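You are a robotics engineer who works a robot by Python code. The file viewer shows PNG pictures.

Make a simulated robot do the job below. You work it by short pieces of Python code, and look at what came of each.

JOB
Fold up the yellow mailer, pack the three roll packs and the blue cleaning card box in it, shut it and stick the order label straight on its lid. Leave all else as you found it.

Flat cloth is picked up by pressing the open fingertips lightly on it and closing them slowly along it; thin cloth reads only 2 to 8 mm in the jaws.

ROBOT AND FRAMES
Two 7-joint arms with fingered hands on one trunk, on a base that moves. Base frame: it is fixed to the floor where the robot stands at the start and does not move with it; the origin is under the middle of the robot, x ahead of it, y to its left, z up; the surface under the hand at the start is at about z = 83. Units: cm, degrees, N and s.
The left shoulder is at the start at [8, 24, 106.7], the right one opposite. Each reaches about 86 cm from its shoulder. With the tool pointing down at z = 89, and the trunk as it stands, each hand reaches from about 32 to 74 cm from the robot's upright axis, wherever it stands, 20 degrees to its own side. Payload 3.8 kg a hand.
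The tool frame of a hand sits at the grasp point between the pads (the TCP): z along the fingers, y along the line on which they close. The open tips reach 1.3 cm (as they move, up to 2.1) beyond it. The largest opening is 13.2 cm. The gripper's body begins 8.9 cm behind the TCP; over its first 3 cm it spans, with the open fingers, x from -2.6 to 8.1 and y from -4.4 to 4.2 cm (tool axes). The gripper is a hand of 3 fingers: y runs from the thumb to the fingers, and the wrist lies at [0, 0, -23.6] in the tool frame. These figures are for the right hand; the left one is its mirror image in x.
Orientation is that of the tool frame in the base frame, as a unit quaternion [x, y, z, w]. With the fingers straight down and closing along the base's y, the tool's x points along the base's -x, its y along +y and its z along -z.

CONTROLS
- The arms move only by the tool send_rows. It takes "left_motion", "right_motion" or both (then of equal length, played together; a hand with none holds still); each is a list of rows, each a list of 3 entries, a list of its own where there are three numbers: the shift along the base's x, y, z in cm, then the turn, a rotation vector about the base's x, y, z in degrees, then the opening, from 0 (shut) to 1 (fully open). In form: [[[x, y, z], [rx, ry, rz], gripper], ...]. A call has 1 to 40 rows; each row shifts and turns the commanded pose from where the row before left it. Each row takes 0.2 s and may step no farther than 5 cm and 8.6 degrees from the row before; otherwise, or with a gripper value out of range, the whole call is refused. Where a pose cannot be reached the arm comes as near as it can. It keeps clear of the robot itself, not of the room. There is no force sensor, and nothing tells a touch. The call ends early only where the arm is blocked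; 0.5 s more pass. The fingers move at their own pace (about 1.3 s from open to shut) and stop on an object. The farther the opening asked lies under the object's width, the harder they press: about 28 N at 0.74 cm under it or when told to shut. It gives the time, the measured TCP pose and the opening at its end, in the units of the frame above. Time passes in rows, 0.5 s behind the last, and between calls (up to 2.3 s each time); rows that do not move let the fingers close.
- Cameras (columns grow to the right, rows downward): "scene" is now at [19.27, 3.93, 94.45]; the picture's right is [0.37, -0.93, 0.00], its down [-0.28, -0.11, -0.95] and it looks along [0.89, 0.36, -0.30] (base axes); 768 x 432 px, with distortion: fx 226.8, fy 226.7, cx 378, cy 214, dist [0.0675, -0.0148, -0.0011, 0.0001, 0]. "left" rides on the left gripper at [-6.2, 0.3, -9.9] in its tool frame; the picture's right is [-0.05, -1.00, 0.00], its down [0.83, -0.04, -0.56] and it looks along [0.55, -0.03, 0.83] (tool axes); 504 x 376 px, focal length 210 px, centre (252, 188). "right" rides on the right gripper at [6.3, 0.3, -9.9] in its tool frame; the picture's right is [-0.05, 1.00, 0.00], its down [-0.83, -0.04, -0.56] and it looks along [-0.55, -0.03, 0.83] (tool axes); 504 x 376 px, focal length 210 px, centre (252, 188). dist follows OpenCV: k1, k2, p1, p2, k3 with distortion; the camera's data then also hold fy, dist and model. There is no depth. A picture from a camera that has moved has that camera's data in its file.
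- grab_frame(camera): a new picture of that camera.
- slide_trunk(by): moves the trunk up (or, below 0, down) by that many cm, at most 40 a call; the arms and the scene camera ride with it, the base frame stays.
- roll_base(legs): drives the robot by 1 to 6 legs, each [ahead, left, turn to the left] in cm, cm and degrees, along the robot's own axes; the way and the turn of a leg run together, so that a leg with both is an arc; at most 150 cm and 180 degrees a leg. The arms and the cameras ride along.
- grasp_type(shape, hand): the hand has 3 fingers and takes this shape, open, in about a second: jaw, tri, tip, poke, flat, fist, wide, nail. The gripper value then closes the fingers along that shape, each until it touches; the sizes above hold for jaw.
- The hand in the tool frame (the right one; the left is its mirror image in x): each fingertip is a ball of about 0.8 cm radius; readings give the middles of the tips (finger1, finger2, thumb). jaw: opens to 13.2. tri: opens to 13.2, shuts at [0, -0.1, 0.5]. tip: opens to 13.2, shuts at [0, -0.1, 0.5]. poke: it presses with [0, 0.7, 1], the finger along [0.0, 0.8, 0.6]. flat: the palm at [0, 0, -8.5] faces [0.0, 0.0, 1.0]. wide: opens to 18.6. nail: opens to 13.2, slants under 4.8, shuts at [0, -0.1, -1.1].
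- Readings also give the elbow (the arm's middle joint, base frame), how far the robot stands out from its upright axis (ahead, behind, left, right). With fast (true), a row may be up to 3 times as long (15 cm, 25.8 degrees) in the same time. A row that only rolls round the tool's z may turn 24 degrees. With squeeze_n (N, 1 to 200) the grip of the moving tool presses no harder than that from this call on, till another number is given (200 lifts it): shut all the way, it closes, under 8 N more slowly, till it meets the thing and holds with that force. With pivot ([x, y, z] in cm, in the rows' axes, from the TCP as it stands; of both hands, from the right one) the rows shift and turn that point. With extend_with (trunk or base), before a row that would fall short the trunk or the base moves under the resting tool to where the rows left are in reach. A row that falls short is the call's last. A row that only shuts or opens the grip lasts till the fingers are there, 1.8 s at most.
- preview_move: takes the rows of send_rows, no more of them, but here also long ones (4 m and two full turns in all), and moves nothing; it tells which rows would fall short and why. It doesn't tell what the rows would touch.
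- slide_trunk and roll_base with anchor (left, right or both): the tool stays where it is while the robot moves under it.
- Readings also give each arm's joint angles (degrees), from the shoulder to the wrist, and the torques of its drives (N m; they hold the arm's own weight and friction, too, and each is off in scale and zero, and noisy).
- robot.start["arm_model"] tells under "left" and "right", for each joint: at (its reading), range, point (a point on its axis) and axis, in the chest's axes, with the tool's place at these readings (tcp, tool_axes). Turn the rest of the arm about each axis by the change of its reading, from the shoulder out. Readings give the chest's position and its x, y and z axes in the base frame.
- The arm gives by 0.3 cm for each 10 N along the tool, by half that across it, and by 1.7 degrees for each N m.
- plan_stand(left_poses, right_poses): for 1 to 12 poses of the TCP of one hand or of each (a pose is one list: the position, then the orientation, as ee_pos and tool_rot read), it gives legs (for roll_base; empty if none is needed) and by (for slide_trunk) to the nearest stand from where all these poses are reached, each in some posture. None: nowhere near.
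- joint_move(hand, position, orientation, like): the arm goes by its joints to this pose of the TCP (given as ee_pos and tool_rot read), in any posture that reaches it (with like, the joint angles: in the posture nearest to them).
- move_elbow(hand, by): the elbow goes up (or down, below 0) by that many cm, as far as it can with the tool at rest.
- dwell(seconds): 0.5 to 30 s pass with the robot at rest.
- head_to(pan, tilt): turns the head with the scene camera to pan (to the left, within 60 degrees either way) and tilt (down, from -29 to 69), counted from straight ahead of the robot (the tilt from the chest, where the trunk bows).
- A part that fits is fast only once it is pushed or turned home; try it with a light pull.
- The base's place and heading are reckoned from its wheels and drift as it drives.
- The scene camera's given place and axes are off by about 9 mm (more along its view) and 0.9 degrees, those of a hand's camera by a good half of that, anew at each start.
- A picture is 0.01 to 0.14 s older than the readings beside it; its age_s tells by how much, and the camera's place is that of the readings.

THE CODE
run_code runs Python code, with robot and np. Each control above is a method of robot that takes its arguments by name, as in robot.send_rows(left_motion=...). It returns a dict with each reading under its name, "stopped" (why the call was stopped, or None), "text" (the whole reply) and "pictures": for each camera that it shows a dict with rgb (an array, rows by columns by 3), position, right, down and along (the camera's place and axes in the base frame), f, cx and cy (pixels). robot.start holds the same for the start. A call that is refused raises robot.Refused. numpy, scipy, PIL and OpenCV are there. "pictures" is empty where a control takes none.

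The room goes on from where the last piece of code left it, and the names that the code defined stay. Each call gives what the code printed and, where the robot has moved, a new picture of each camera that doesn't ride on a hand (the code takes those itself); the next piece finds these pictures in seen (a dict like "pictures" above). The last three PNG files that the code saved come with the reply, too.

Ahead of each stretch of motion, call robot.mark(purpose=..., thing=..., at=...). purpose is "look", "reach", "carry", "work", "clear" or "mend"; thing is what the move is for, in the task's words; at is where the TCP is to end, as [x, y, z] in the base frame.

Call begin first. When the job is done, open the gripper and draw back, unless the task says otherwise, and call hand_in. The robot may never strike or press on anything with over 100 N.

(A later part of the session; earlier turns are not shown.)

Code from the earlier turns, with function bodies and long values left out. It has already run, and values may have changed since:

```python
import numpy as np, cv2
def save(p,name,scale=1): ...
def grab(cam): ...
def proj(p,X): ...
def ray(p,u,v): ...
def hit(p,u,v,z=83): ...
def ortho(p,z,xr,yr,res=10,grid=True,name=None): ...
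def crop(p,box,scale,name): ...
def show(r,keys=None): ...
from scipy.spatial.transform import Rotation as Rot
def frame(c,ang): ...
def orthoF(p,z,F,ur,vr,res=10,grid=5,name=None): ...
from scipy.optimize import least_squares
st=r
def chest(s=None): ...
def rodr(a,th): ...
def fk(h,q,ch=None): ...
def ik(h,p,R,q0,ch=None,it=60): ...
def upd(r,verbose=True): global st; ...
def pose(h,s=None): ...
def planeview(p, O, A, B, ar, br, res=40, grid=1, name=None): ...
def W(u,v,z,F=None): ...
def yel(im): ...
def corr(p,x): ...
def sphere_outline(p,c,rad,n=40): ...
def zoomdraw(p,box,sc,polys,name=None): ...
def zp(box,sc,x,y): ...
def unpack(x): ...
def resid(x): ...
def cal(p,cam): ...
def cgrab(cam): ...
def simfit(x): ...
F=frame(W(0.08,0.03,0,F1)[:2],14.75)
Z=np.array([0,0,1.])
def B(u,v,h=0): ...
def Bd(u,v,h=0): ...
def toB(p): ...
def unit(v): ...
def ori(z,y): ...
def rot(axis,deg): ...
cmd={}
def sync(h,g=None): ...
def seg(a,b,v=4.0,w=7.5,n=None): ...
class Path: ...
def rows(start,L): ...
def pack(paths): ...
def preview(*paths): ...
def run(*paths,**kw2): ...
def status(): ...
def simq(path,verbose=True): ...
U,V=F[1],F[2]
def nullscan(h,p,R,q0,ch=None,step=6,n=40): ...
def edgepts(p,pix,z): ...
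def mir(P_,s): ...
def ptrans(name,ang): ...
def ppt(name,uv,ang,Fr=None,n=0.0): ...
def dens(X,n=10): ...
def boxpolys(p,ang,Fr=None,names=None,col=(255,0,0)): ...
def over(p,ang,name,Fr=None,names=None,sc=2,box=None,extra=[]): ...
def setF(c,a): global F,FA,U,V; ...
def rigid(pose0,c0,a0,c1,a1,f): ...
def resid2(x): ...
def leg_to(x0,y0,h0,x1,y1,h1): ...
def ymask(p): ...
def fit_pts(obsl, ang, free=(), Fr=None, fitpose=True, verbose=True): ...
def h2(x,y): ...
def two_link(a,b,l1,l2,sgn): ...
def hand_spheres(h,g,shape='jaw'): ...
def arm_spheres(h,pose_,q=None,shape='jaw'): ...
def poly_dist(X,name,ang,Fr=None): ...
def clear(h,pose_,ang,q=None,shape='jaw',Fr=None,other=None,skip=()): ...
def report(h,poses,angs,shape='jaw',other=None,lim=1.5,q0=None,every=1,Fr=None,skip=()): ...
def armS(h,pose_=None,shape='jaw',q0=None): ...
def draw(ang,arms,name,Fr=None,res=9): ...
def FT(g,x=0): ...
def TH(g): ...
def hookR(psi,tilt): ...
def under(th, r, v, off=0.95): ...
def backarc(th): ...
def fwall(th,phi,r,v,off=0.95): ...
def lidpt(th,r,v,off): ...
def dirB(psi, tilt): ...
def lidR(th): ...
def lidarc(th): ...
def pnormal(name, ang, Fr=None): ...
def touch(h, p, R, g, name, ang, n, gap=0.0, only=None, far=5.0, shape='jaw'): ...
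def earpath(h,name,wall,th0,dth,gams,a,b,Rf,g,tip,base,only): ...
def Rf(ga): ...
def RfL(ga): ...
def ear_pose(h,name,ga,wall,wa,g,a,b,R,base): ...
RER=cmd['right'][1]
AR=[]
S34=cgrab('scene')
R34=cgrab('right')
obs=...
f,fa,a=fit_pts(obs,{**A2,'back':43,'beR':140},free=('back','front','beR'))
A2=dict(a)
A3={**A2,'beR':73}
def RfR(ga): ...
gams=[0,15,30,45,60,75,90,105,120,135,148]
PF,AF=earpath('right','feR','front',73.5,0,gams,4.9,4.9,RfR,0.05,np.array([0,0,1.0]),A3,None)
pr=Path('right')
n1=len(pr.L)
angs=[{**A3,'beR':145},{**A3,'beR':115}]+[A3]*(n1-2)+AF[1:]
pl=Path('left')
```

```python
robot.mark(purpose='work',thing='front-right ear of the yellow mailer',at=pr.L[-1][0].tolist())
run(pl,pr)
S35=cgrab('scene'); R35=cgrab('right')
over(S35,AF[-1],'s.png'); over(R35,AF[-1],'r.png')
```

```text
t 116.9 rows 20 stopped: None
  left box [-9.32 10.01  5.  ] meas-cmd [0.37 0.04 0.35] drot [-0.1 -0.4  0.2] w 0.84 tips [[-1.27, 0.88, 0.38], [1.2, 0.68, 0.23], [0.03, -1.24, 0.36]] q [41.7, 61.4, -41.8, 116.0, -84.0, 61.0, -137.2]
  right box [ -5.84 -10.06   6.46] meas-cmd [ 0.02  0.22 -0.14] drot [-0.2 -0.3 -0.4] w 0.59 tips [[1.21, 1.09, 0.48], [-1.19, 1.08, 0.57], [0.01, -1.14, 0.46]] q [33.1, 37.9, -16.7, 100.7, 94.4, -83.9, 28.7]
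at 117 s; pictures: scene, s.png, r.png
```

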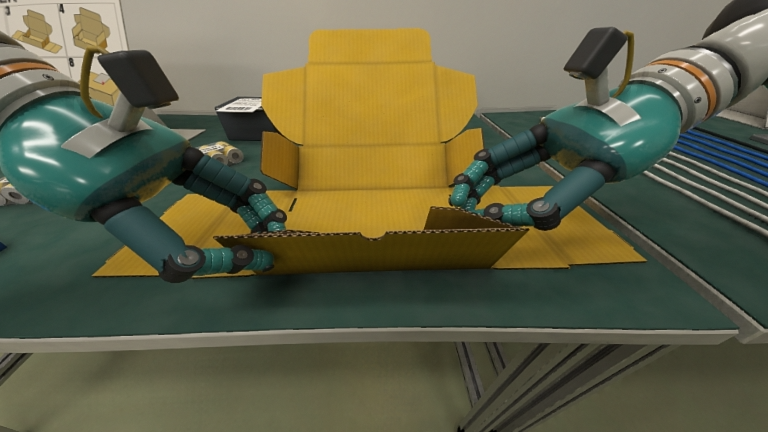

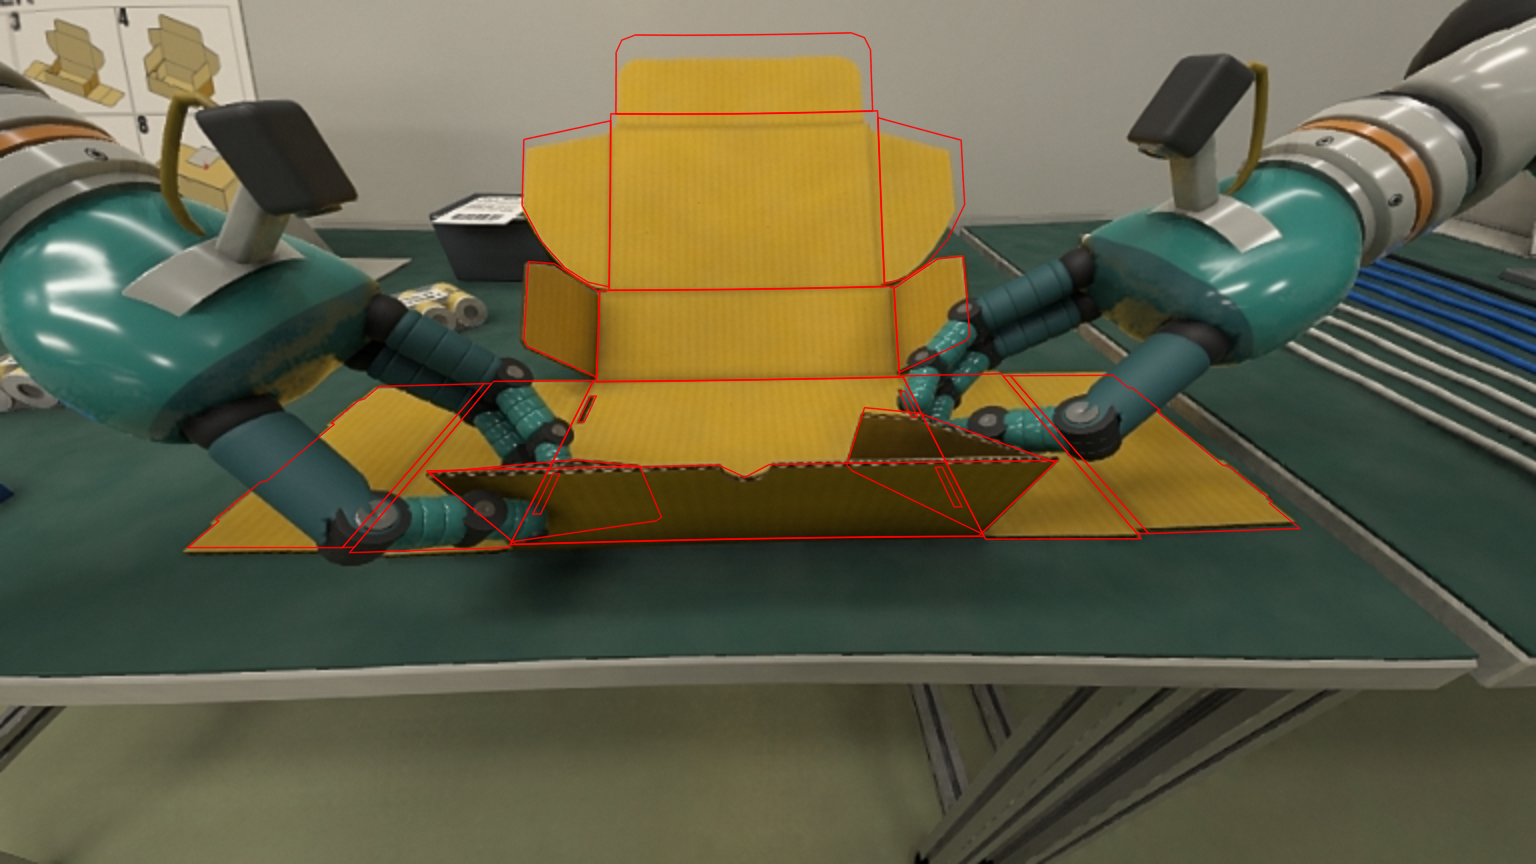

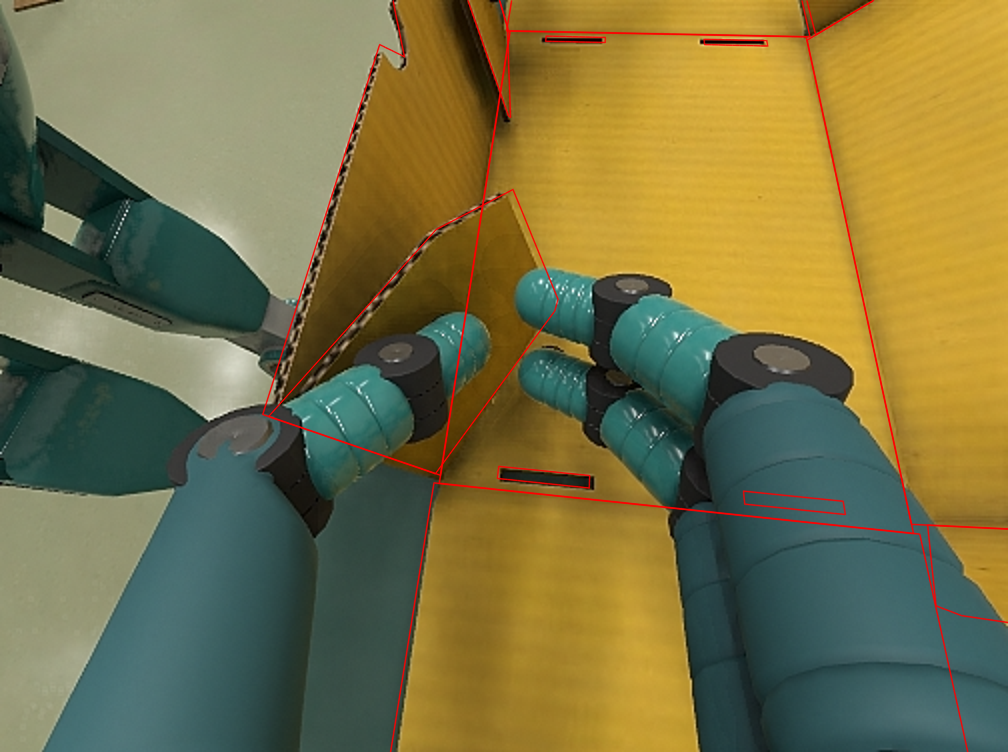

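```python
obs=[(S35,'iL',(-7.88,29.87),h2(185,551)),(S35,'iR',(-7.88,-29.87),h2(1293,522)),(S35,'front',(-16.4656,12.8),h2(430,473)),(S35,'front',(-16.4656,-12.8),h2(1058,458)),
 (S35,'lid',(32.881,11.9978),h2(610,128)),(S35,'lid',(32.881,-11.9978),h2(870,125)),(S35,'beR',(14.7086,-20.833),h2(961,255)),
 (R35,'base',(-6.17,-12.47),h2(498,472)),(R35,'base',(-2.76,-12.47),h2(593,483)),
 (R35,'base',(6.17,12.47),h2(765,43)),(R35,'base',(2.76,12.47),h2(700,42)),(R35,'base',(-2.76,12.47),h2(603,40)),(R35,'base',(-6.17,12.47),h2(542,40))]
f,fa,a=fit_pts(obs,{**A3,'back':39},free=('back','front','beR'))
setF(f[0][:2],fa); A3={**a,'feR':76}; print(F[0],fa)
RU=ori(dirB(90,52),U); pit=16.5
Ap={**A3,'pitch':pit,'front':A3['front']-pit}
pr=Path('right'); pr.to(B(-5.3,-13.5,7.2),None,0.05,n=1)
pr.curve([B(-5.5,-20,9),B(-6,-31,9.5),B(-5.8,-33.5,5),B(-5.8,-32.2,2.5)],RU,0.03,v=3.8)
pl=Path('left'); pl.wait(3); pl.by(Bd(16.66*(1-np.cos(np.radians(pit))),0,16.66*np.sin(np.radians(pit))+0.35),n=len(pr.L)-3)
n=len(pr.L); angs=[{**A3,'feR':110}]+[{**A3,'pitch':pit*max(0,i-2)/(n-3),'front':A3['front']-pit*max(0,i-2)/(n-3)} for i in range(1,n)]
q=report('right',pr.L,angs,other=[armS('left',p) for p in pl.L],lim=2)
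print([toB(x).round(1) for x in ppt('iR',[(-7.88,-29.87),(-5,-30.17)],Ap)], toB(ppt('tuck',(40.46,0),Ap)[0]))
preview(pl,pr)
```

```text
du,dv,da [ 0.01 -0.02  0.62] {'back': np.float64(38.4), 'front': np.float64(73.5), 'beR': np.float64(70.8)} res [-0.8  0.5  1.2  0.5 -1.  -0.2  0.2 -0.2  1.1 -0.2 -0.2 -0.3  0.2 -1.1
  1.7  1.2  0.  -0.1 -0.3 -0.4  0.8 -0.3 -0.1  0.   0.7 -0.4]
[34.27213322 -2.85399413  0.        ] 9.440304162900173
0 [ -5.3 -13.5   7.2] q [33, 41, -14, 98, 98, -87, 25]  {'feR': (0.55, 'f1d')}
1 [ -5.4 -17.1   8. ] q [31, 44, -11, 97, 101, -89, 24]  {'feR': (0.5, 'f1d')}
2 [ -5.6 -20.8   8.3] q [29, 47, -7, 96, 103, -90, 22]  {}
3 [ -5.7 -24.5   8.2] q [28, 50, -5, 94, 105, -92, 18]  {}
4 [ -5.8 -28.2   7.6] q [26, 52, -3, 90, 106, -94, 14]  {}
5 [ -5.8 -31.4   5.9] q [24, 53, -1, 85, 106, -95, 9]  {'iR': (1.31, 'f2d')}
6 [ -5.8 -32.2   2.5] q [23, 52, -2, 81, 103, -93, 5]  {'iR': (0.29, 'f1d'), 'table': (0.45, 'f2d')}
[array([ -7.2, -29.9,   4.8]), array([ -4.5, -30.2,   4. ])] [ 3.77900268e+01 -1.77635684e-15  1.30191368e+01]
7 rows: every row is in reach
left fingertips at the last pose, as now bent (base frame): [[24.8, 4.6, 93.2], [24.6, 6.5, 91.8], [22.7, 5.5, 92.5]]
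right fingertips at the last pose, as now bent (base frame): [[34.7, -34.1, 86.0], [34.9, -35.5, 84.1], [32.6, -35.3, 85.2]]
at 117 s; pictures: scene
```

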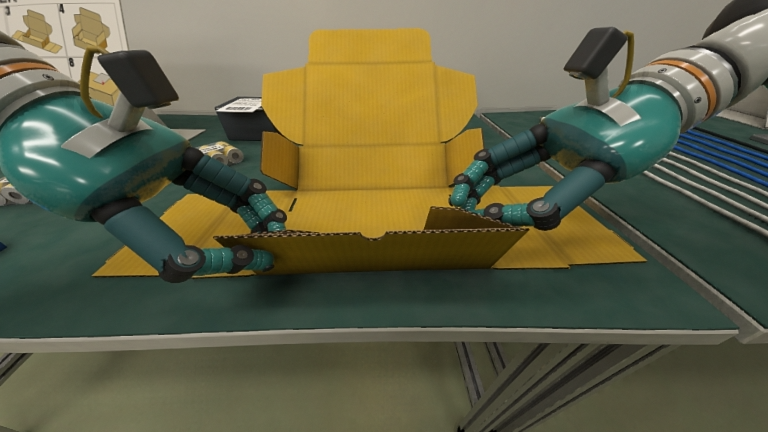

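```python
pr=Path('right'); pr.to(B(-5.3,-13.5,7.2),None,0.05,n=1)
pr.curve([B(-5.5,-20,9),B(-6,-31.5,9.5),B(-5.8,-34,5),B(-5.8,-32.7,2.5)],RU,0.03,v=3.8)
pl=Path('left'); pl.wait(3); dL=Bd(16.66*(1-np.cos(np.radians(pit))),0,16.66*np.sin(np.radians(pit))+0.35); pL0=cmd['left'][0].copy(); pl.by(dL,n=len(pr.L)-3)
robot.mark(purpose='reach',thing='right side panel of the yellow mailer',at=pr.L[-1][0].tolist())
run(pl,pr)
S36=cgrab('scene'); R36=cgrab('right')
over(S36,Ap,'s.png'); over(R36,Ap,'r.png')
```

```text
t 119.3 rows 7 stopped: None
  left box [-8.74 10.13  9.77] meas-cmd [0.17 0.05 0.04] drot [0.  0.2 0. ] w 0.79 tips [[-1.23, 0.91, 0.54], [1.19, 0.71, 0.33], [0.02, -1.09, 0.32]] q [46.9, 63.9, -39.7, 117.7, -79.1, 64.3, -133.5]
  right box [ -5.88 -32.51   2.29] meas-cmd [-0.08  0.19 -0.21] drot [-0.2 -0.1 -0.1] w 0.35 tips [[1.19, 0.97, 0.44], [-1.18, 0.97, 0.63], [0.05, -1.08, 0.41]] q [22.8, 52.2, -2.2, 81.5, 103.5, -93.5, 4.6]
at 119 s; pictures: scene, s.png, r.png
```

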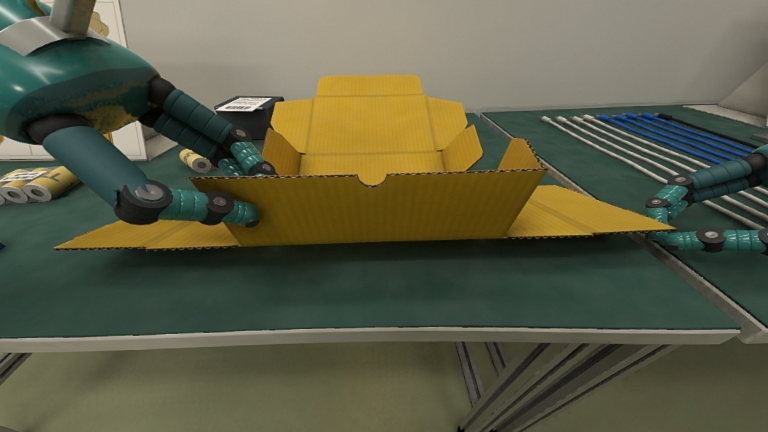

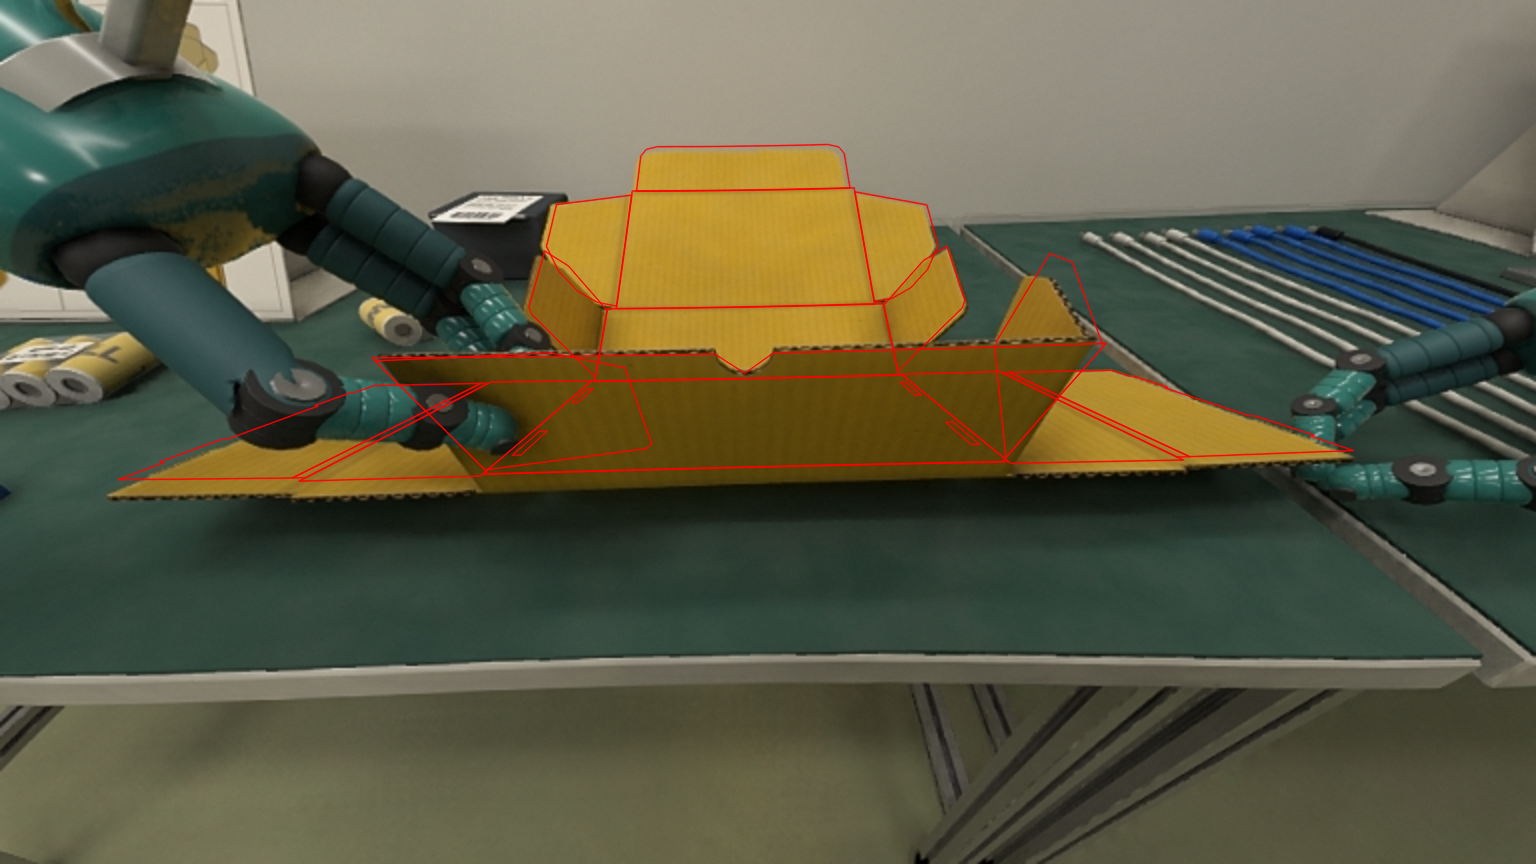

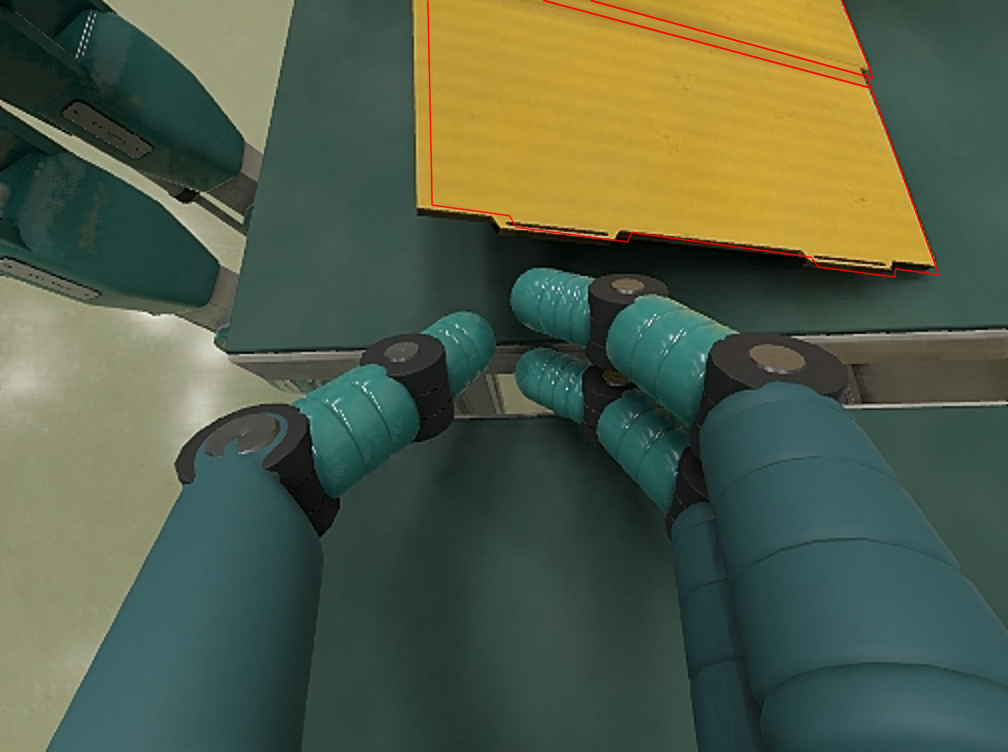

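```python
obs=[(S36,'iL',(-7.88,29.87),h2(108,495)),(S36,'iR',(-7.88,-29.87),h2(1351,455)),(S36,'front',(-16.4656,12.8),h2(381,355)),(S36,'front',(-16.4656,-12.8),h2(1095,339)),
 (S36,'front',(-8.33,12.8),h2(482,490)),(S36,'front',(-8.33,-12.8),h2(1012,475)),
 (S36,'lid',(32.881,11.9978),h2(633,193)),(S36,'lid',(32.881,-11.9978),h2(850,191)),(S36,'feR',(-14.7086,-20.833),h2(1030,276)),
 (R36,'iR',(-7.88,-29.87),h2(418,212)),(R36,'iR',(7.88,-29.87),h2(936,269)),(R36,'oR',(8.534,-21.28),h2(869,70))]
f,fa,a=fit_pts(obs,{**Ap},free=('back','front','feR','pitch','oR'))
print(f[0],fa); print([toB(x).round(2) for x in ppt('iR',[(-7.88,-29.87),(-5,-30.17)],a,f)], toB(pose('right')[0]+RU@FT(0.03,1.2)))
```

```text
du,dv,da [-0.47  0.04  0.38] {'back': np.float64(36.3), 'front': np.float64(66.2), 'feR': np.float64(76.7), 'pitch': np.float64(15.1), 'oR': np.float64(0.8)} res [-0.2  1.   3.2  1.   0.6  0.3 -0.5  0.2  1.9 -0.5 -4.  -0.5 -1.9  0.6
  0.8 -0.1  0.  -0.7  0.7 -0.6  0.1 -0.3 -1.3  1.7]
[33.80046179 -2.88991495  0.        ] 9.815387327464936
[array([ -7.54, -29.87,   4.65]), array([ -4.76, -30.16,   3.9 ])] [ -4.83630205 -31.37836175   2.92778217]
at 119 s; pictures: none, as the robot has not moved
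```

```python
F_old=F; setF(f[0][:2],fa); A4={**a,'pitch':0,'front':79,'oR':0,'back':38}
def side_pose(h,s,an,d,u,R,g,only=None,tip=None):
    sd='L' if s>0 else 'R'; nm='i'+sd
    X=ppt(nm,(u,s*(13.1022+d)),an)[0]; n=-pnormal(nm,an)
    tip=FT(g,0) if tip is None else tip
    return (touch(h,X-R@tip,R,g,nm,an,n,only=only),R,g)
RU=cmd['right'][1]
RII52=ori(dirB(90,50),Bd(0,1,1))
from scipy.spatial.transform import Slerp
sl=Slerp([0,1],Rot.from_matrix([RU,RII52]))
print(np.degrees(Rot.from_matrix(RII52@RU.T).magnitude()))
pr=Path('right'); pr.to(B(-5.4,-29.6,2.6),RU,0.03,n=2)
angs=[{**a}]*2
seq=[(5,11,0),(11,7,0),(18,3,0),(26,0,0),(35,0,0),(43,0,.09),(50,0,.18),(57,0,.27),(63,0,.36),(69,0,.45),(75,0,.54),(81,0,.63),(86,0,.72),(91,0,.81),(96,0,.9),(89,0,.95),(82,0,1)]
for i,(th,pt,ro) in enumerate(seq):
    an={**A4,'oR':th,'pitch':pt,'front':79-pt,'feR':max(77,90 if th>80 else 77),'beR':71 if th<60 else 90}
    u=np.interp(th,[0,30,90],[-5.3,-5,-1.5]) if i<15 else -1.5
    d=np.interp(th,[0,40,70],[14.6,14,13.6])
    ps=side_pose('right',-1,an,d,u,sl(ro).as_matrix(),0.03,tip=np.array([0,0,0.5])); pr.to(*ps,n=1); angs.append(an)
pl=Path('left'); pl.wait(2); pl.to(pL0+Bd(0,0,0.05),n=4); pl.wait(len(pr.L)-6)
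q=report('right',pr.L,angs,other=[armS('left',p) for p in pl.L],lim=1.5)
preview(pl,pr)
```

```text
90.25383275635967
0 [ -5.5 -31.2   2.5] q [23, 51, -3, 84, 103, -92, 6]  {'iR': (-0.6, 'f1d'), 'table': (0.5, 'f2d')}
1 [ -5.4 -29.6   2.6] q [23, 51, -3, 86, 102, -91, 9]  {'iR': (-0.96, 'f1d'), 'table': (0.55, 'f2d')}
2 [ -5.7 -28.4  -0.5] q [22, 48, -5, 85, 100, -89, 6]  {'iR': (0.01, 'f1p'), 'table': (-0.97, 'f2m')}
3 [ -5.3 -28.5   0.8] q [23, 49, -5, 85, 101, -90, 8]  {'iR': (0.0, 'f1m'), 'table': (-0.85, 'f2d')}
4 [ -5.1 -28.2   2.3] q [23, 49, -4, 87, 101, -90, 10]  {'iR': (0.0, 'f1m'), 'table': (0.2, 'f2d')}
5 [ -5.  -27.6   4.1] q [24, 50, -4, 89, 102, -90, 13]  {'iR': (0.0, 'f1m')}
6 [ -4.7 -26.5   6.5] q [25, 51, -3, 92, 103, -91, 17]  {'iR': (-0.0, 'f1m')}
7 [ -4.2 -25.4   8.2] q [27, 50, -3, 94, 103, -91, 12]  {'iR': (-0.0, 'f1m')}
8 [ -3.8 -24.4   9.5] q [29, 50, -3, 95, 102, -92, 7]  {'iR': (0.0, 'f1m')}
9 [ -3.4 -23.1  10.7] q [31, 49, -4, 96, 102, -92, 2]  {'iR': (0.01, 'f1d')}
10 [ -3.1 -21.9  11.6] q [33, 48, -4, 97, 101, -92, -4]  {'iR': (0.0, 'f1d')}
11 [ -2.7 -20.6  12.4] q [34, 47, -5, 98, 100, -92, -9]  {'iR': (0.0, 'f1d')}
12 [ -2.4 -19.2  13.1] q [36, 46, -6, 99, 99, -92, -15]  {'iR': (0.0, 'f1d')}
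13 [ -2.  -17.8  13.6] q [38, 45, -7, 99, 98, -92, -21]  {'iR': (-0.0, 'f1d')}
14 [ -1.7 -16.5  14. ] q [39, 44, -7, 100, 97, -92, -27]  {'iR': (0.0, 'f1d')}
15 [ -1.5 -15.1  14.2] q [40, 42, -8, 100, 95, -91, -34]  {'iR': (-0.0, 'f1d')}
16 [ -1.5 -13.8  14.2] q [41, 41, -9, 101, 94, -91, -40]  {'iR': (0.0, 'f1d')}
17 [ -1.5 -15.5  14.1] q [40, 42, -8, 100, 95, -92, -47]  {'iR': (-0.0, 'f1d')}
18 [ -1.5 -17.2  13.8] q [39, 43, -7, 99, 96, -93, -53]  {'iR': (0.0, 'f1d')}
19 rows: every row is in reach
left fingertips at the last pose, as now bent (base frame): [[24.2, 4.5, 88.1], [23.9, 6.4, 86.7], [22.2, 5.4, 87.5]]
right fingertips at the last pose, as now bent (base frame): [[33.9, -19.1, 97.1], [36.2, -18.6, 97.0], [35.3, -20.3, 95.5]]
at 119 s; pictures: scene
```

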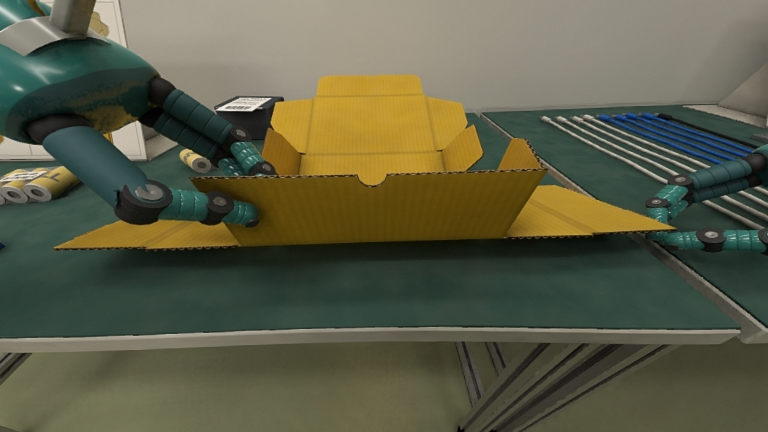

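```python
rest=pr.L[5:]
pr=Path('right')
for q_ in ((-5.4,-30.7,2.5),(-5.4,-29.9,2.5),(-5.3,-29.3,2.55),(-5.3,-28.8,2.6),(-5.2,-28.2,3.0)): pr.to(B(*q_),RU,0.03,n=1)
for ps in rest: pr.to(*ps,n=1)
pl=Path('left'); pl.wait(1); pl.to(pL0+Bd(0,0,0.05),n=4); pl.wait(len(pr.L)-5)
robot.mark(purpose='work',thing='right side panel of the yellow mailer',at=pr.L[-1][0].tolist())
run(pl,pr)
S37=cgrab('scene'); R37=cgrab('right'); L37=cgrab('left')
over(S37,angs[-1],'s.png'); over(R37,angs[-1],'r.png'); over(L37,angs[-1],'l.png')
```

```text
t 124.0 rows 19 stopped: None
  left box [-8.94 10.    5.1 ] meas-cmd [ 0.12 -0.1   0.4 ] drot [-0.4 -0.1 -0.1] w 0.78 tips [[-1.23, 0.91, 0.54], [1.18, 0.7, 0.2], [0.02, -1.09, 0.32]] q [42.3, 61.9, -42.2, 116.2, -83.2, 60.8, -137.3]
  right box [ -1.53 -16.9   13.57] meas-cmd [-0.03  0.26 -0.19] drot [ 0.1  0.2 -0.5] w 0.34 tips [[1.19, 0.97, 0.44], [-1.18, 0.97, 0.63], [0.05, -1.08, 0.41]] q [39.0, 43.5, -7.0, 99.0, 96.0, -92.3, -53.1]
at 124 s; pictures: scene, s.png, r.png, l.png
```

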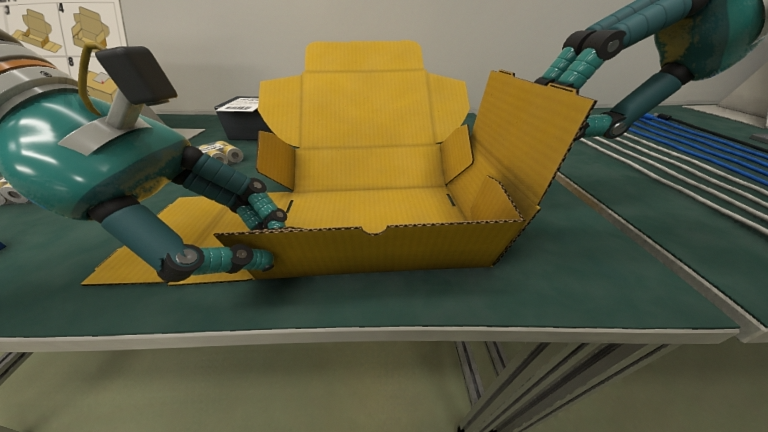

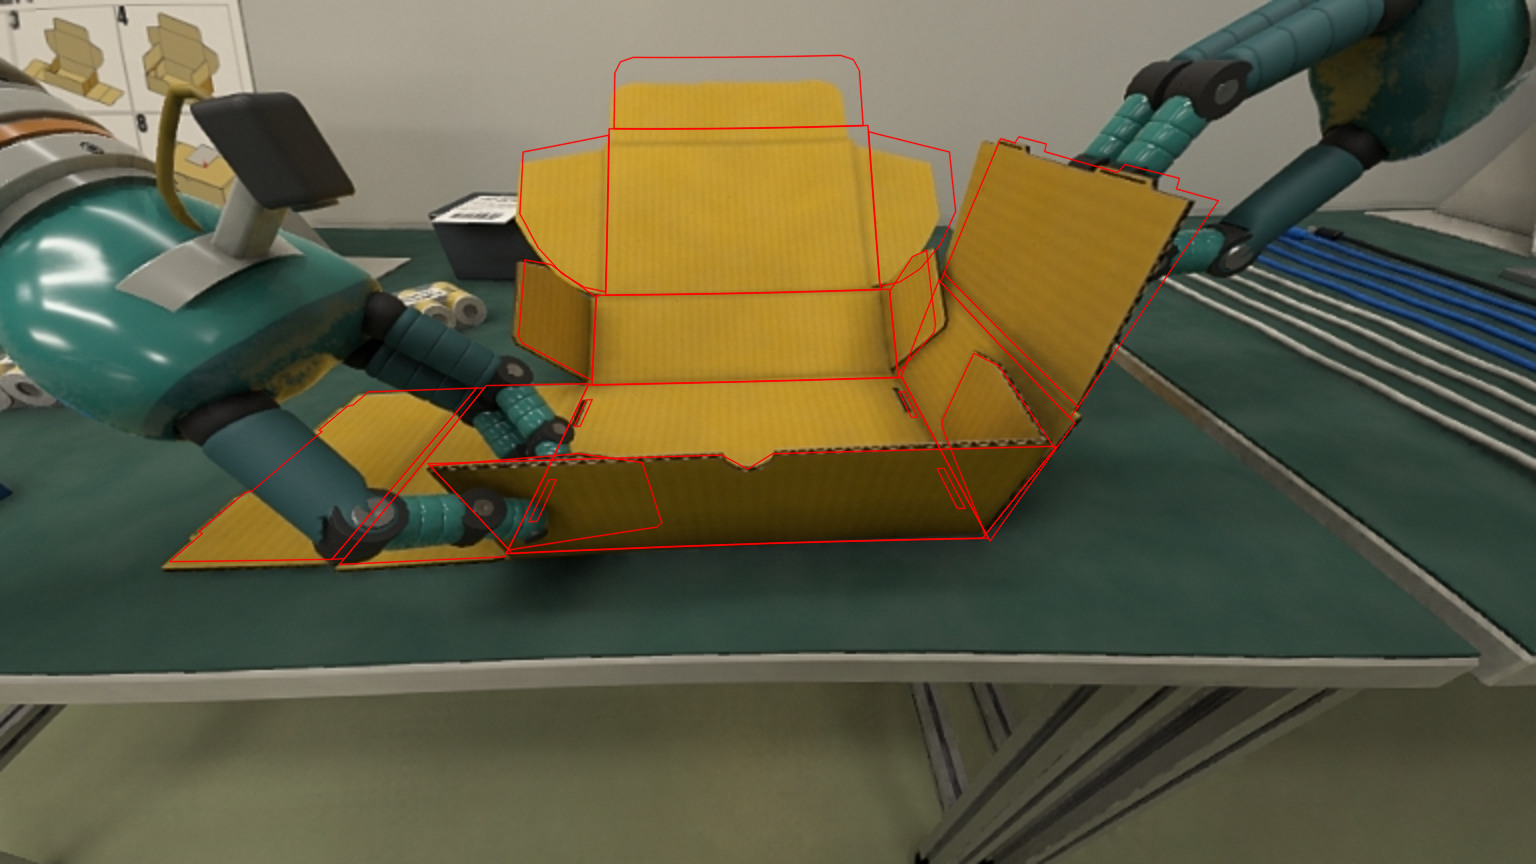

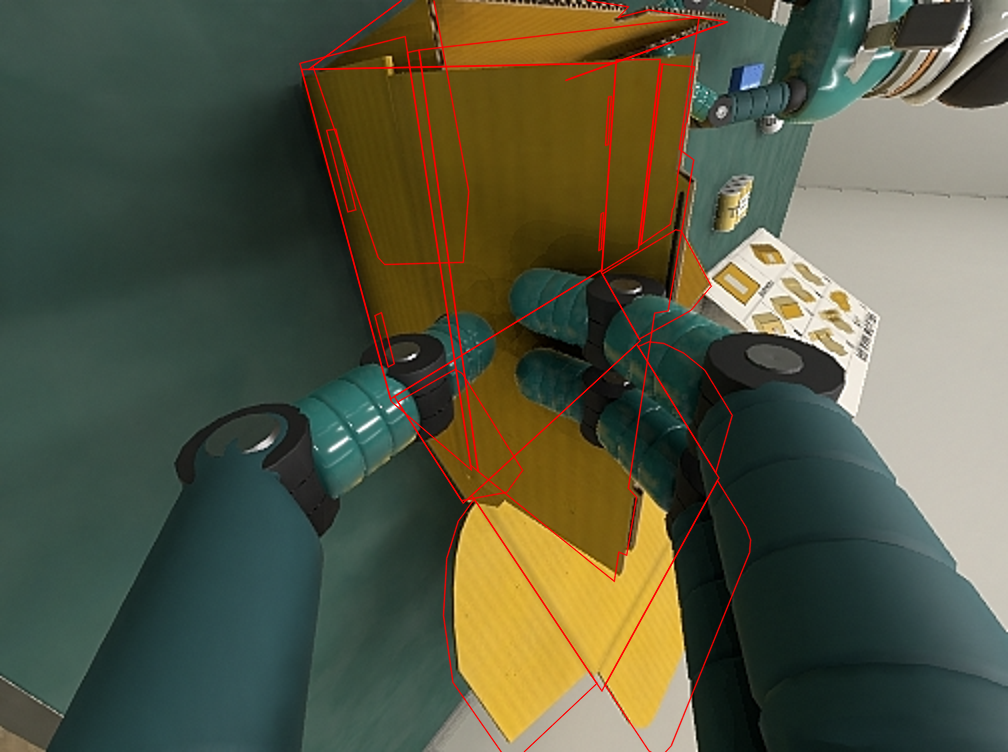

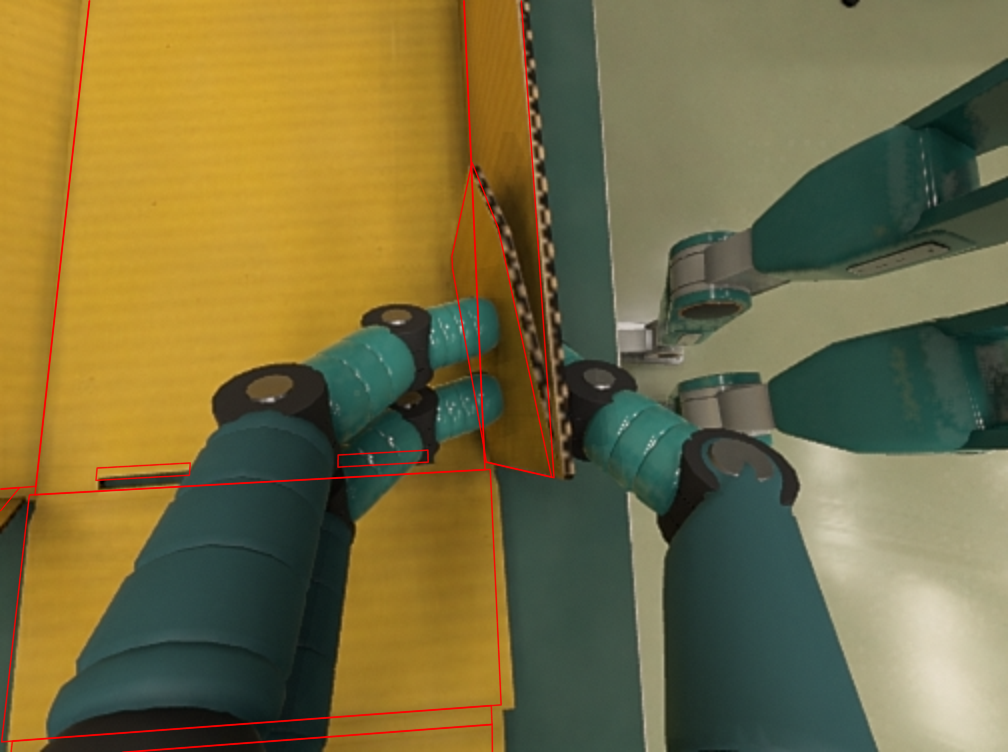

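```python
obs=[(S37,'iL',(-7.88,29.87),h2(164,568)),(S37,'front',(-16.4656,12.8),h2(428,467)),(S37,'front',(-16.4656,-12.8),h2(1048,440)),(S37,'front',(-8.33,-12.9),h2(986,533)),
 (S37,'lid',(32.881,11.9978),h2(608,145)),(S37,'lid',(32.881,-11.9978),h2(852,141)),(S37,'feR',(-14.7086,-20.833),h2(978,353)),(S37,'iR',(-7.88,-29.87),h2(1193,201)),(S37,'iR',(7.88,-29.87),h2(984,142)),
 (S37,'beL',(14.7086,20.833),h2(519,261)),(S37,'beL',(8.85,20.72),h2(517,336)),(S37,'beR',(14.7086,-20.833),h2(929,250)),(S37,'beR',(8.85,-20.72),h2(945,322)),
 (R37,'iR',(-7.88,-29.87),h2(693,57)),(R37,'iR',(7.88,-29.87),h2(620,573)),(R37,'oR',(-8.534,-13.1),h2(303,68)),(R37,'oR',(-8.534,-21.28),h2(388,57)),
 (L37,'base',(6.17,12.47),h2(99,484)),(L37,'front',(-16.4656,12.8),h2(569,476)),(L37,'feL',(-14.7086,20.833),h2(476,168)),(L37,'oL',(-8.534,21.28),h2(513,708)),(L37,'oL',(8.534,13.1),h2(33,502))]
f,fa,a=fit_pts(obs,{**angs[-1],'sR':0,'iR':0},free=('back','front','feR','oR','sR','beL','beR','feL'))
setF(f[0][:2],fa); A5=dict(a); print(F[0],fa); status()
over(S37,a,'s.png'); over(R37,a,'r.png'); over(L37,a,'l.png')
```

```text
du,dv,da [0.13 0.23 1.28] {'back': np.float64(34.1), 'front': np.float64(78.3), 'feR': np.float64(86.1), 'oR': np.float64(77.0), 'sR': np.float64(11.6), 'beL': np.float64(74.4), 'beR': np.float64(81.4), 'feL': np.float64(172.9)} res [-3.1  1.1 -1.8  0.5  1.7  0.6 -3.  -0.7 -1.6 -0.3  0.7 -0.2 -0.  -2.1
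  0.8 -0.9  0.3 -1.6  0.7 -1.6 -1.7 -0.9  1.1 -2.1 -0.8 -1.4  2.4 -0.8
  0.3  0.1  0.5  3.9 -1.   0.3  0.3 -0.3 -1.5  0.3 -0.  -2.3 -1.2 -1.7
 -0.3  2. ]
[33.8860642 -2.6404302  0.       ] 11.095178883579065
  left box [-8.84  9.97  5.1 ] meas-cmd [ 0.12 -0.1   0.4 ] drot [-0.4 -0.1 -0.1] w 0.78 tips [[-1.23, 0.91, 0.54], [1.18, 0.7, 0.2], [0.02, -1.09, 0.32]] q [42.3, 61.9, -42.2, 116.2, -83.2, 60.8, -137.3]
  right box [ -2.04 -17.09  13.57] meas-cmd [-0.03  0.26 -0.19] drot [ 0.1  0.2 -0.5] w 0.34 tips [[1.19, 0.97, 0.44], [-1.18, 0.97, 0.63], [0.05, -1.08, 0.41]] q [39.0, 43.5, -7.0, 99.0, 96.0, -92.3, -53.1]
at 124 s; pictures: s.png, r.png, l.png
```

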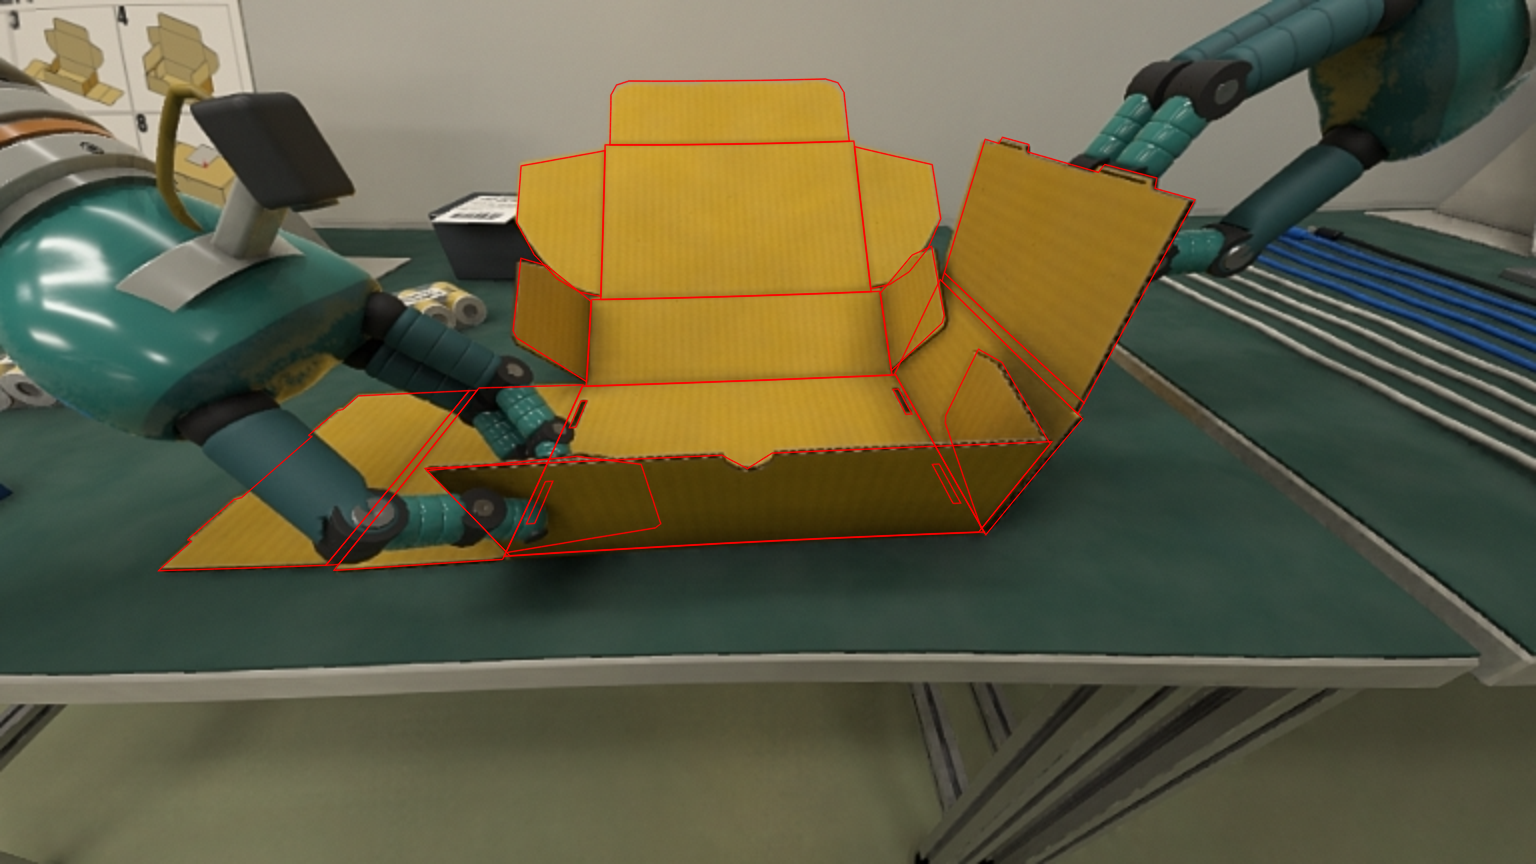

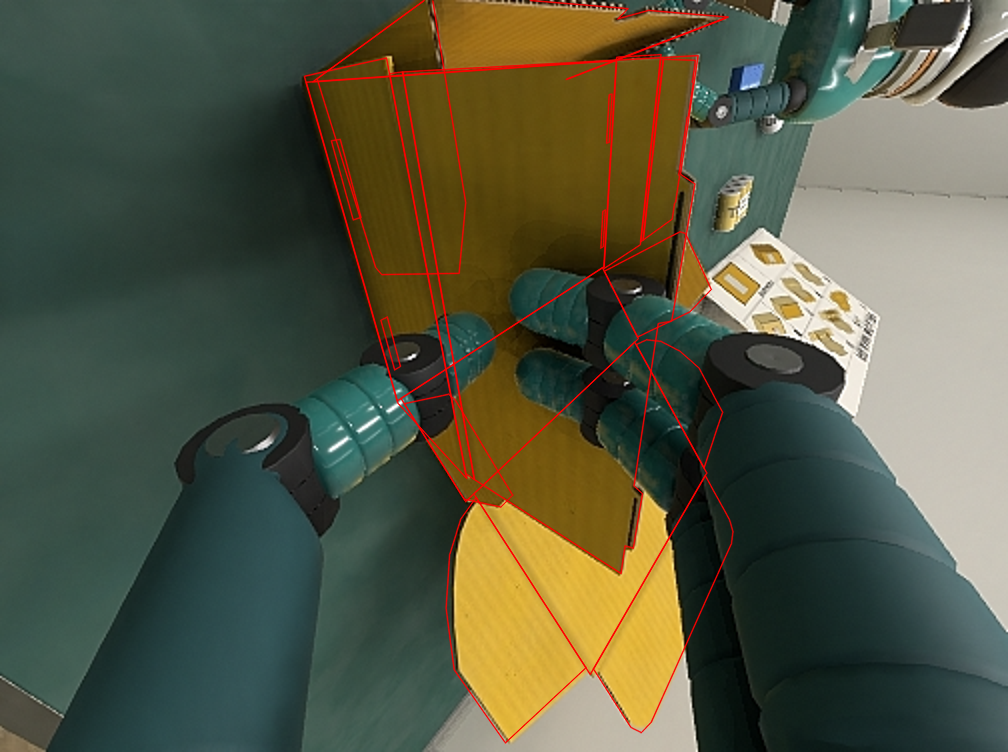

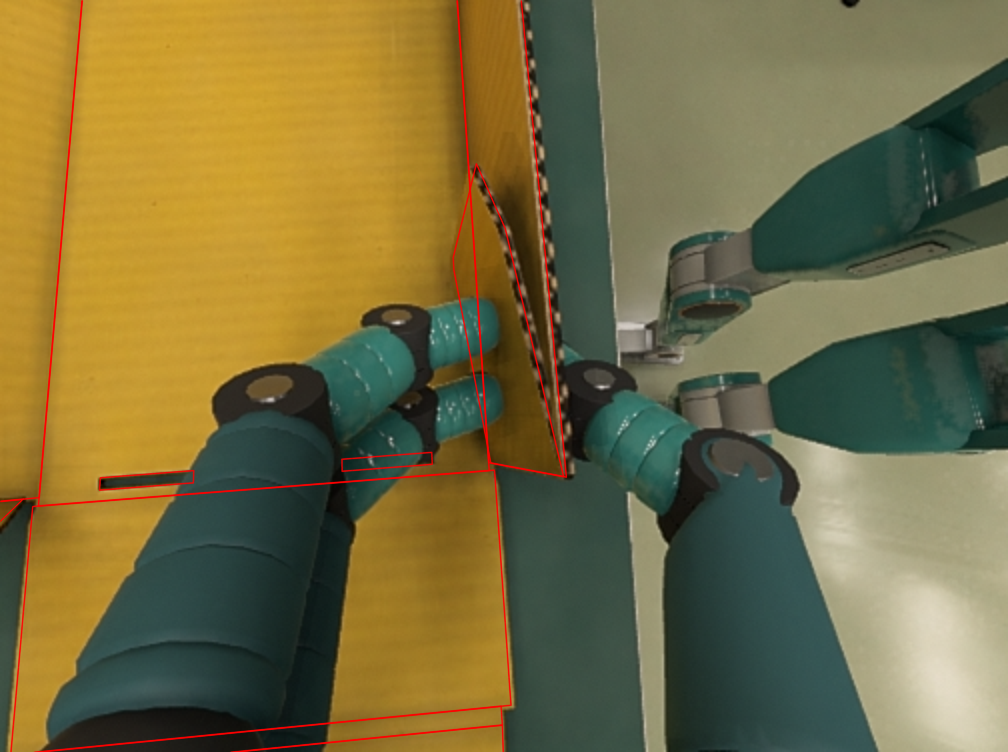

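```python
def edge_contact(h,p,R,g,name,an,pref,rad=0.9):
    s=1 if name.endswith('L') else -1; su=-1 if name.startswith('f') else 1
    bs=np.linspace(0,8.03,60); aa=np.interp(bs,[0,5.57,8.03],[7.98,7.58,6.38])
    E=ppt(name,np.c_[su*(8.333+aa),s*(12.8+bs)],an)
    c,r_,tag=hand_spheres(h,g,'jaw'); k=[i for i,t in enumerate(tag) if t.startswith(pref) and t[-1] in 'dm']
    C=c[k]; C=np.vstack([np.linspace(C[i],C[i+1],6) for i in range(len(C)-1)]); X=p+C@R.T
    D=np.linalg.norm(X[:,None]-E[None],axis=2); i,j=np.unravel_index(D.argmin(),D.shape)
    up=(ppt(name,(su*9.33,s*13),an)-ppt(name,(su*8.33,s*13),an))[0]
    sg=1 if (X[i]-E[j])@up>0 else -1
    w=np.exp(-(D-D.min())/0.02); b=(w.sum(0)@bs)/w.sum()
    return sg*D.min()-rad,b,C[i,2]
def Rj(roll,tilt=80,psi=-90): return ori(dirB(psi,tilt),Bd(np.cos(np.radians(roll)),0,np.sin(np.radians(roll))))
A6={**A5,'feL':92,'front':74}
def solve_j(wb,wf,vT,gapf=0,gapt=0,bb=4.9,bt=4.7,x0=None,fix=None):
    an={**A6,'back':wb,'front':wf}
    def rs(x):
        p=B(x[0],vT,x[1]); g=fix[0] if fix else x[2]; ro=fix[1] if fix else x[3]; R=Rj(ro)
        d1,b1,_=edge_contact('left',p,R,g,'beL',an,'f2'); d2,b2,_=edge_contact('left',p,R,g,'feL',an,'th')
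        return [d1-gapf,0.3*(b1-bb)]+([0.01*(x[2]-g),0.01*(x[3]-ro)] if fix else [d2-gapt,0.3*(b2-bt)])
    s=least_squares(rs,x0,diff_step=None,x_scale=[1,1,0.1,5],jac='3-point')
    x=s.x; g,ro=fix if fix else (x[2],x[3]); p=B(x[0],vT,x[1]); R=Rj(ro)
    print(wb,wf,'TCP',x[:2].round(2),'g',round(g,2),'roll',round(ro,1),np.round(edge_contact('left',p,R,g,'beL',an,'f2'),2),np.round(edge_contact('left',p,R,g,'feL',an,'th'),2))
    return (p,R,g),an,np.r_[x[:2],g,ro]
J=[];x=np.array([6,10,0.85,-2.])
for wb,ro in ((34,-3),(44,-1),(55,1),(66,3)):
    ps,an,x=solve_j(wb,74,11.3,x0=x,fix=(0.85,ro)); J.append((ps,an))
for wb,wf in ((74,74),(80,80),(85,85),(89,89),(92,92)):
    ps,an,x=solve_j(wb,wf,11.2,x0=x); J.append((ps,an))
q=report('left',[j[0] for j in J],[j[1] for j in J],lim=2,skip=('beL','feL'))
```

```text
34 74 TCP [ 6.34 10.03] g 0.85 roll -3 [ 0.   4.9 -2.6] [ 2.23  8.03 -0.69]
44 74 TCP [ 4.7  10.44] g 0.85 roll -1 [ 0.   4.9 -2.6] [ 1.41  8.   -0.84]
55 74 TCP [ 2.81 10.58] g 0.85 roll 1 [ 0.   4.9 -2.6] [ 0.98  6.74 -0.84]
66 74 TCP [ 0.9  10.36] g 0.85 roll 3 [-0.   4.9 -2.6] [ 0.35  5.46 -1.14]
74 74 TCP [-0.29  9.96] g 0.77 roll 4.5 [ 0.    4.9  -2.76] [-0.   4.7 -1.3]
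80 80 TCP [-0.63  9.64] g 0.54 roll 5.4 [-0.   4.9 -2.7] [-0.   4.7 -1.3]
85 85 TCP [-0.78  9.29] g 0.37 roll 6.3 [ 0.    4.9  -2.68] [ 0.    4.7  -1.28]
89 89 TCP [-0.84  8.97] g 0.25 roll 7.3 [ 0.    4.9  -2.76] [ 0.    4.7  -1.26]
92 92 TCP [-0.88  8.7 ] g 0.16 roll 8.4 [-0.    4.9  -2.69] [ 0.    4.7  -1.24]
0 [ 6.3 11.3 10. ] q [40, 36, -14, 71, -61, 77, -169]  {}
1 [ 4.7 11.3 10.4] q [37, 37, -14, 77, -61, 76, -169]  {}
2 [ 2.8 11.3 10.6] q [34, 38, -13, 82, -62, 74, -169]  {}
3 [ 0.9 11.3 10.4] q [30, 38, -11, 87, -63, 74, -169]  {}
4 [-0.3 11.2 10. ] q [27, 35, -8, 90, -67, 76, -169]  {}
5 [-0.6 11.2  9.6] q [26, 32, -5, 90, -70, 78, -169]  {}
6 [-0.8 11.2  9.3] q [26, 28, 0, 90, -74, 82, -169]  {}
7 [-0.8 11.2  9. ] q [26, 22, 6, 90, -80, 89, -169]  {}
8 [-0.9 11.2  8.7] q [28, 13, 17, 90, -90, 99, -169] IKERR 0.2 {}
at 124 s; pictures: none, as the robot has not moved
```

```python
def Rj(roll,tilt=80,psi=-90):
    y=Bd(-np.sin(np.radians(psi)),np.cos(np.radians(psi)),0); R=ori(dirB(psi,tilt),y)
    return ori(R[:,2],R[:,1]*np.cos(np.radians(roll))-R[:,0]*np.sin(np.radians(roll)))
q0=np.array(st['left_joint angles'])
for psi in (-90,-80,-70,-60):
  for tilt in (65,72,80):
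    out=[]
    for p,ro in ((B(6.3,11.3,10),-3),(B(-0.8,11.2,9),7)):
        q=q0.copy(); R=Rj(ro,tilt,psi); s=Slerp([0,1],Rot.from_matrix([cmd['left'][1],R]))
        for t in np.linspace(0,1,8): q,e=ik('left',cmd['left'][0]*(1-t)+p*t,s(t).as_matrix(),q)
        out.append((q.round(0).astype(int).tolist(),round(e,1),round(toB(fk('left',q)[2][3])[2])))
    print(psi,tilt,out)
```

```text
-90 65 [([47, 49, -32, 79, -60, 67, -161], np.float64(0.0), 20), ([36, 55, -29, 98, -62, 60, -166], np.float64(0.0), 18)]
-90 72 [([44, 47, -29, 76, -55, 68, -167], np.float64(0.0), 18), ([30, 45, -18, 94, -65, 68, -169], np.float64(0.0), 14)]
-90 80 [([40, 36, -14, 71, -61, 77, -169], np.float64(0.0), 14), ([26, 23, 5, 90, -79, 88, -169], np.float64(0.0), 7)]
-80 65 [([41, 52, -30, 90, -65, 55, -151], np.float64(0.0), 19), ([31, 58, -28, 106, -68, 48, -156], np.float64(0.0), 19)]
-80 72 [([38, 49, -27, 87, -59, 55, -159], np.float64(0.0), 17), ([27, 54, -25, 103, -62, 48, -165], np.float64(0.0), 16)]
-80 80 [([35, 45, -23, 83, -53, 57, -167], np.float64(0.0), 15), ([20, 39, -11, 99, -67, 60, -169], np.float64(0.0), 10)]
-70 65 [([37, 55, -31, 100, -75, 42, -137], np.float64(0.0), 19), ([27, 61, -30, 114, -80, 36, -141], np.float64(0.0), 19)]
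-70 72 [([33, 52, -27, 97, -67, 42, -148], np.float64(0.0), 17), ([22, 56, -25, 112, -72, 35, -154], np.float64(0.0), 17)]
-70 80 [([29, 46, -22, 94, -60, 43, -160], np.float64(0.0), 14), ([17, 50, -21, 108, -62, 38, -168], np.float64(0.0), 13)]
-60 65 [([35, 58, -33, 108, -92, 32, -115], np.float64(0.0), 19), ([25, 62, -31, 122, -105, 28, -114], np.float64(0.0), 19)]
-60 72 [([30, 55, -30, 106, -83, 28, -129], np.float64(0.0), 17), ([20, 60, -29, 119, -93, 22, -130], np.float64(0.0), 18)]
-60 80 [([25, 48, -24, 103, -71, 28, -147], np.float64(0.0), 14), ([14, 52, -24, 116, -76, 23, -154], np.float64(0.0), 14)]
at 124 s; pictures: none, as the robot has not moved
```

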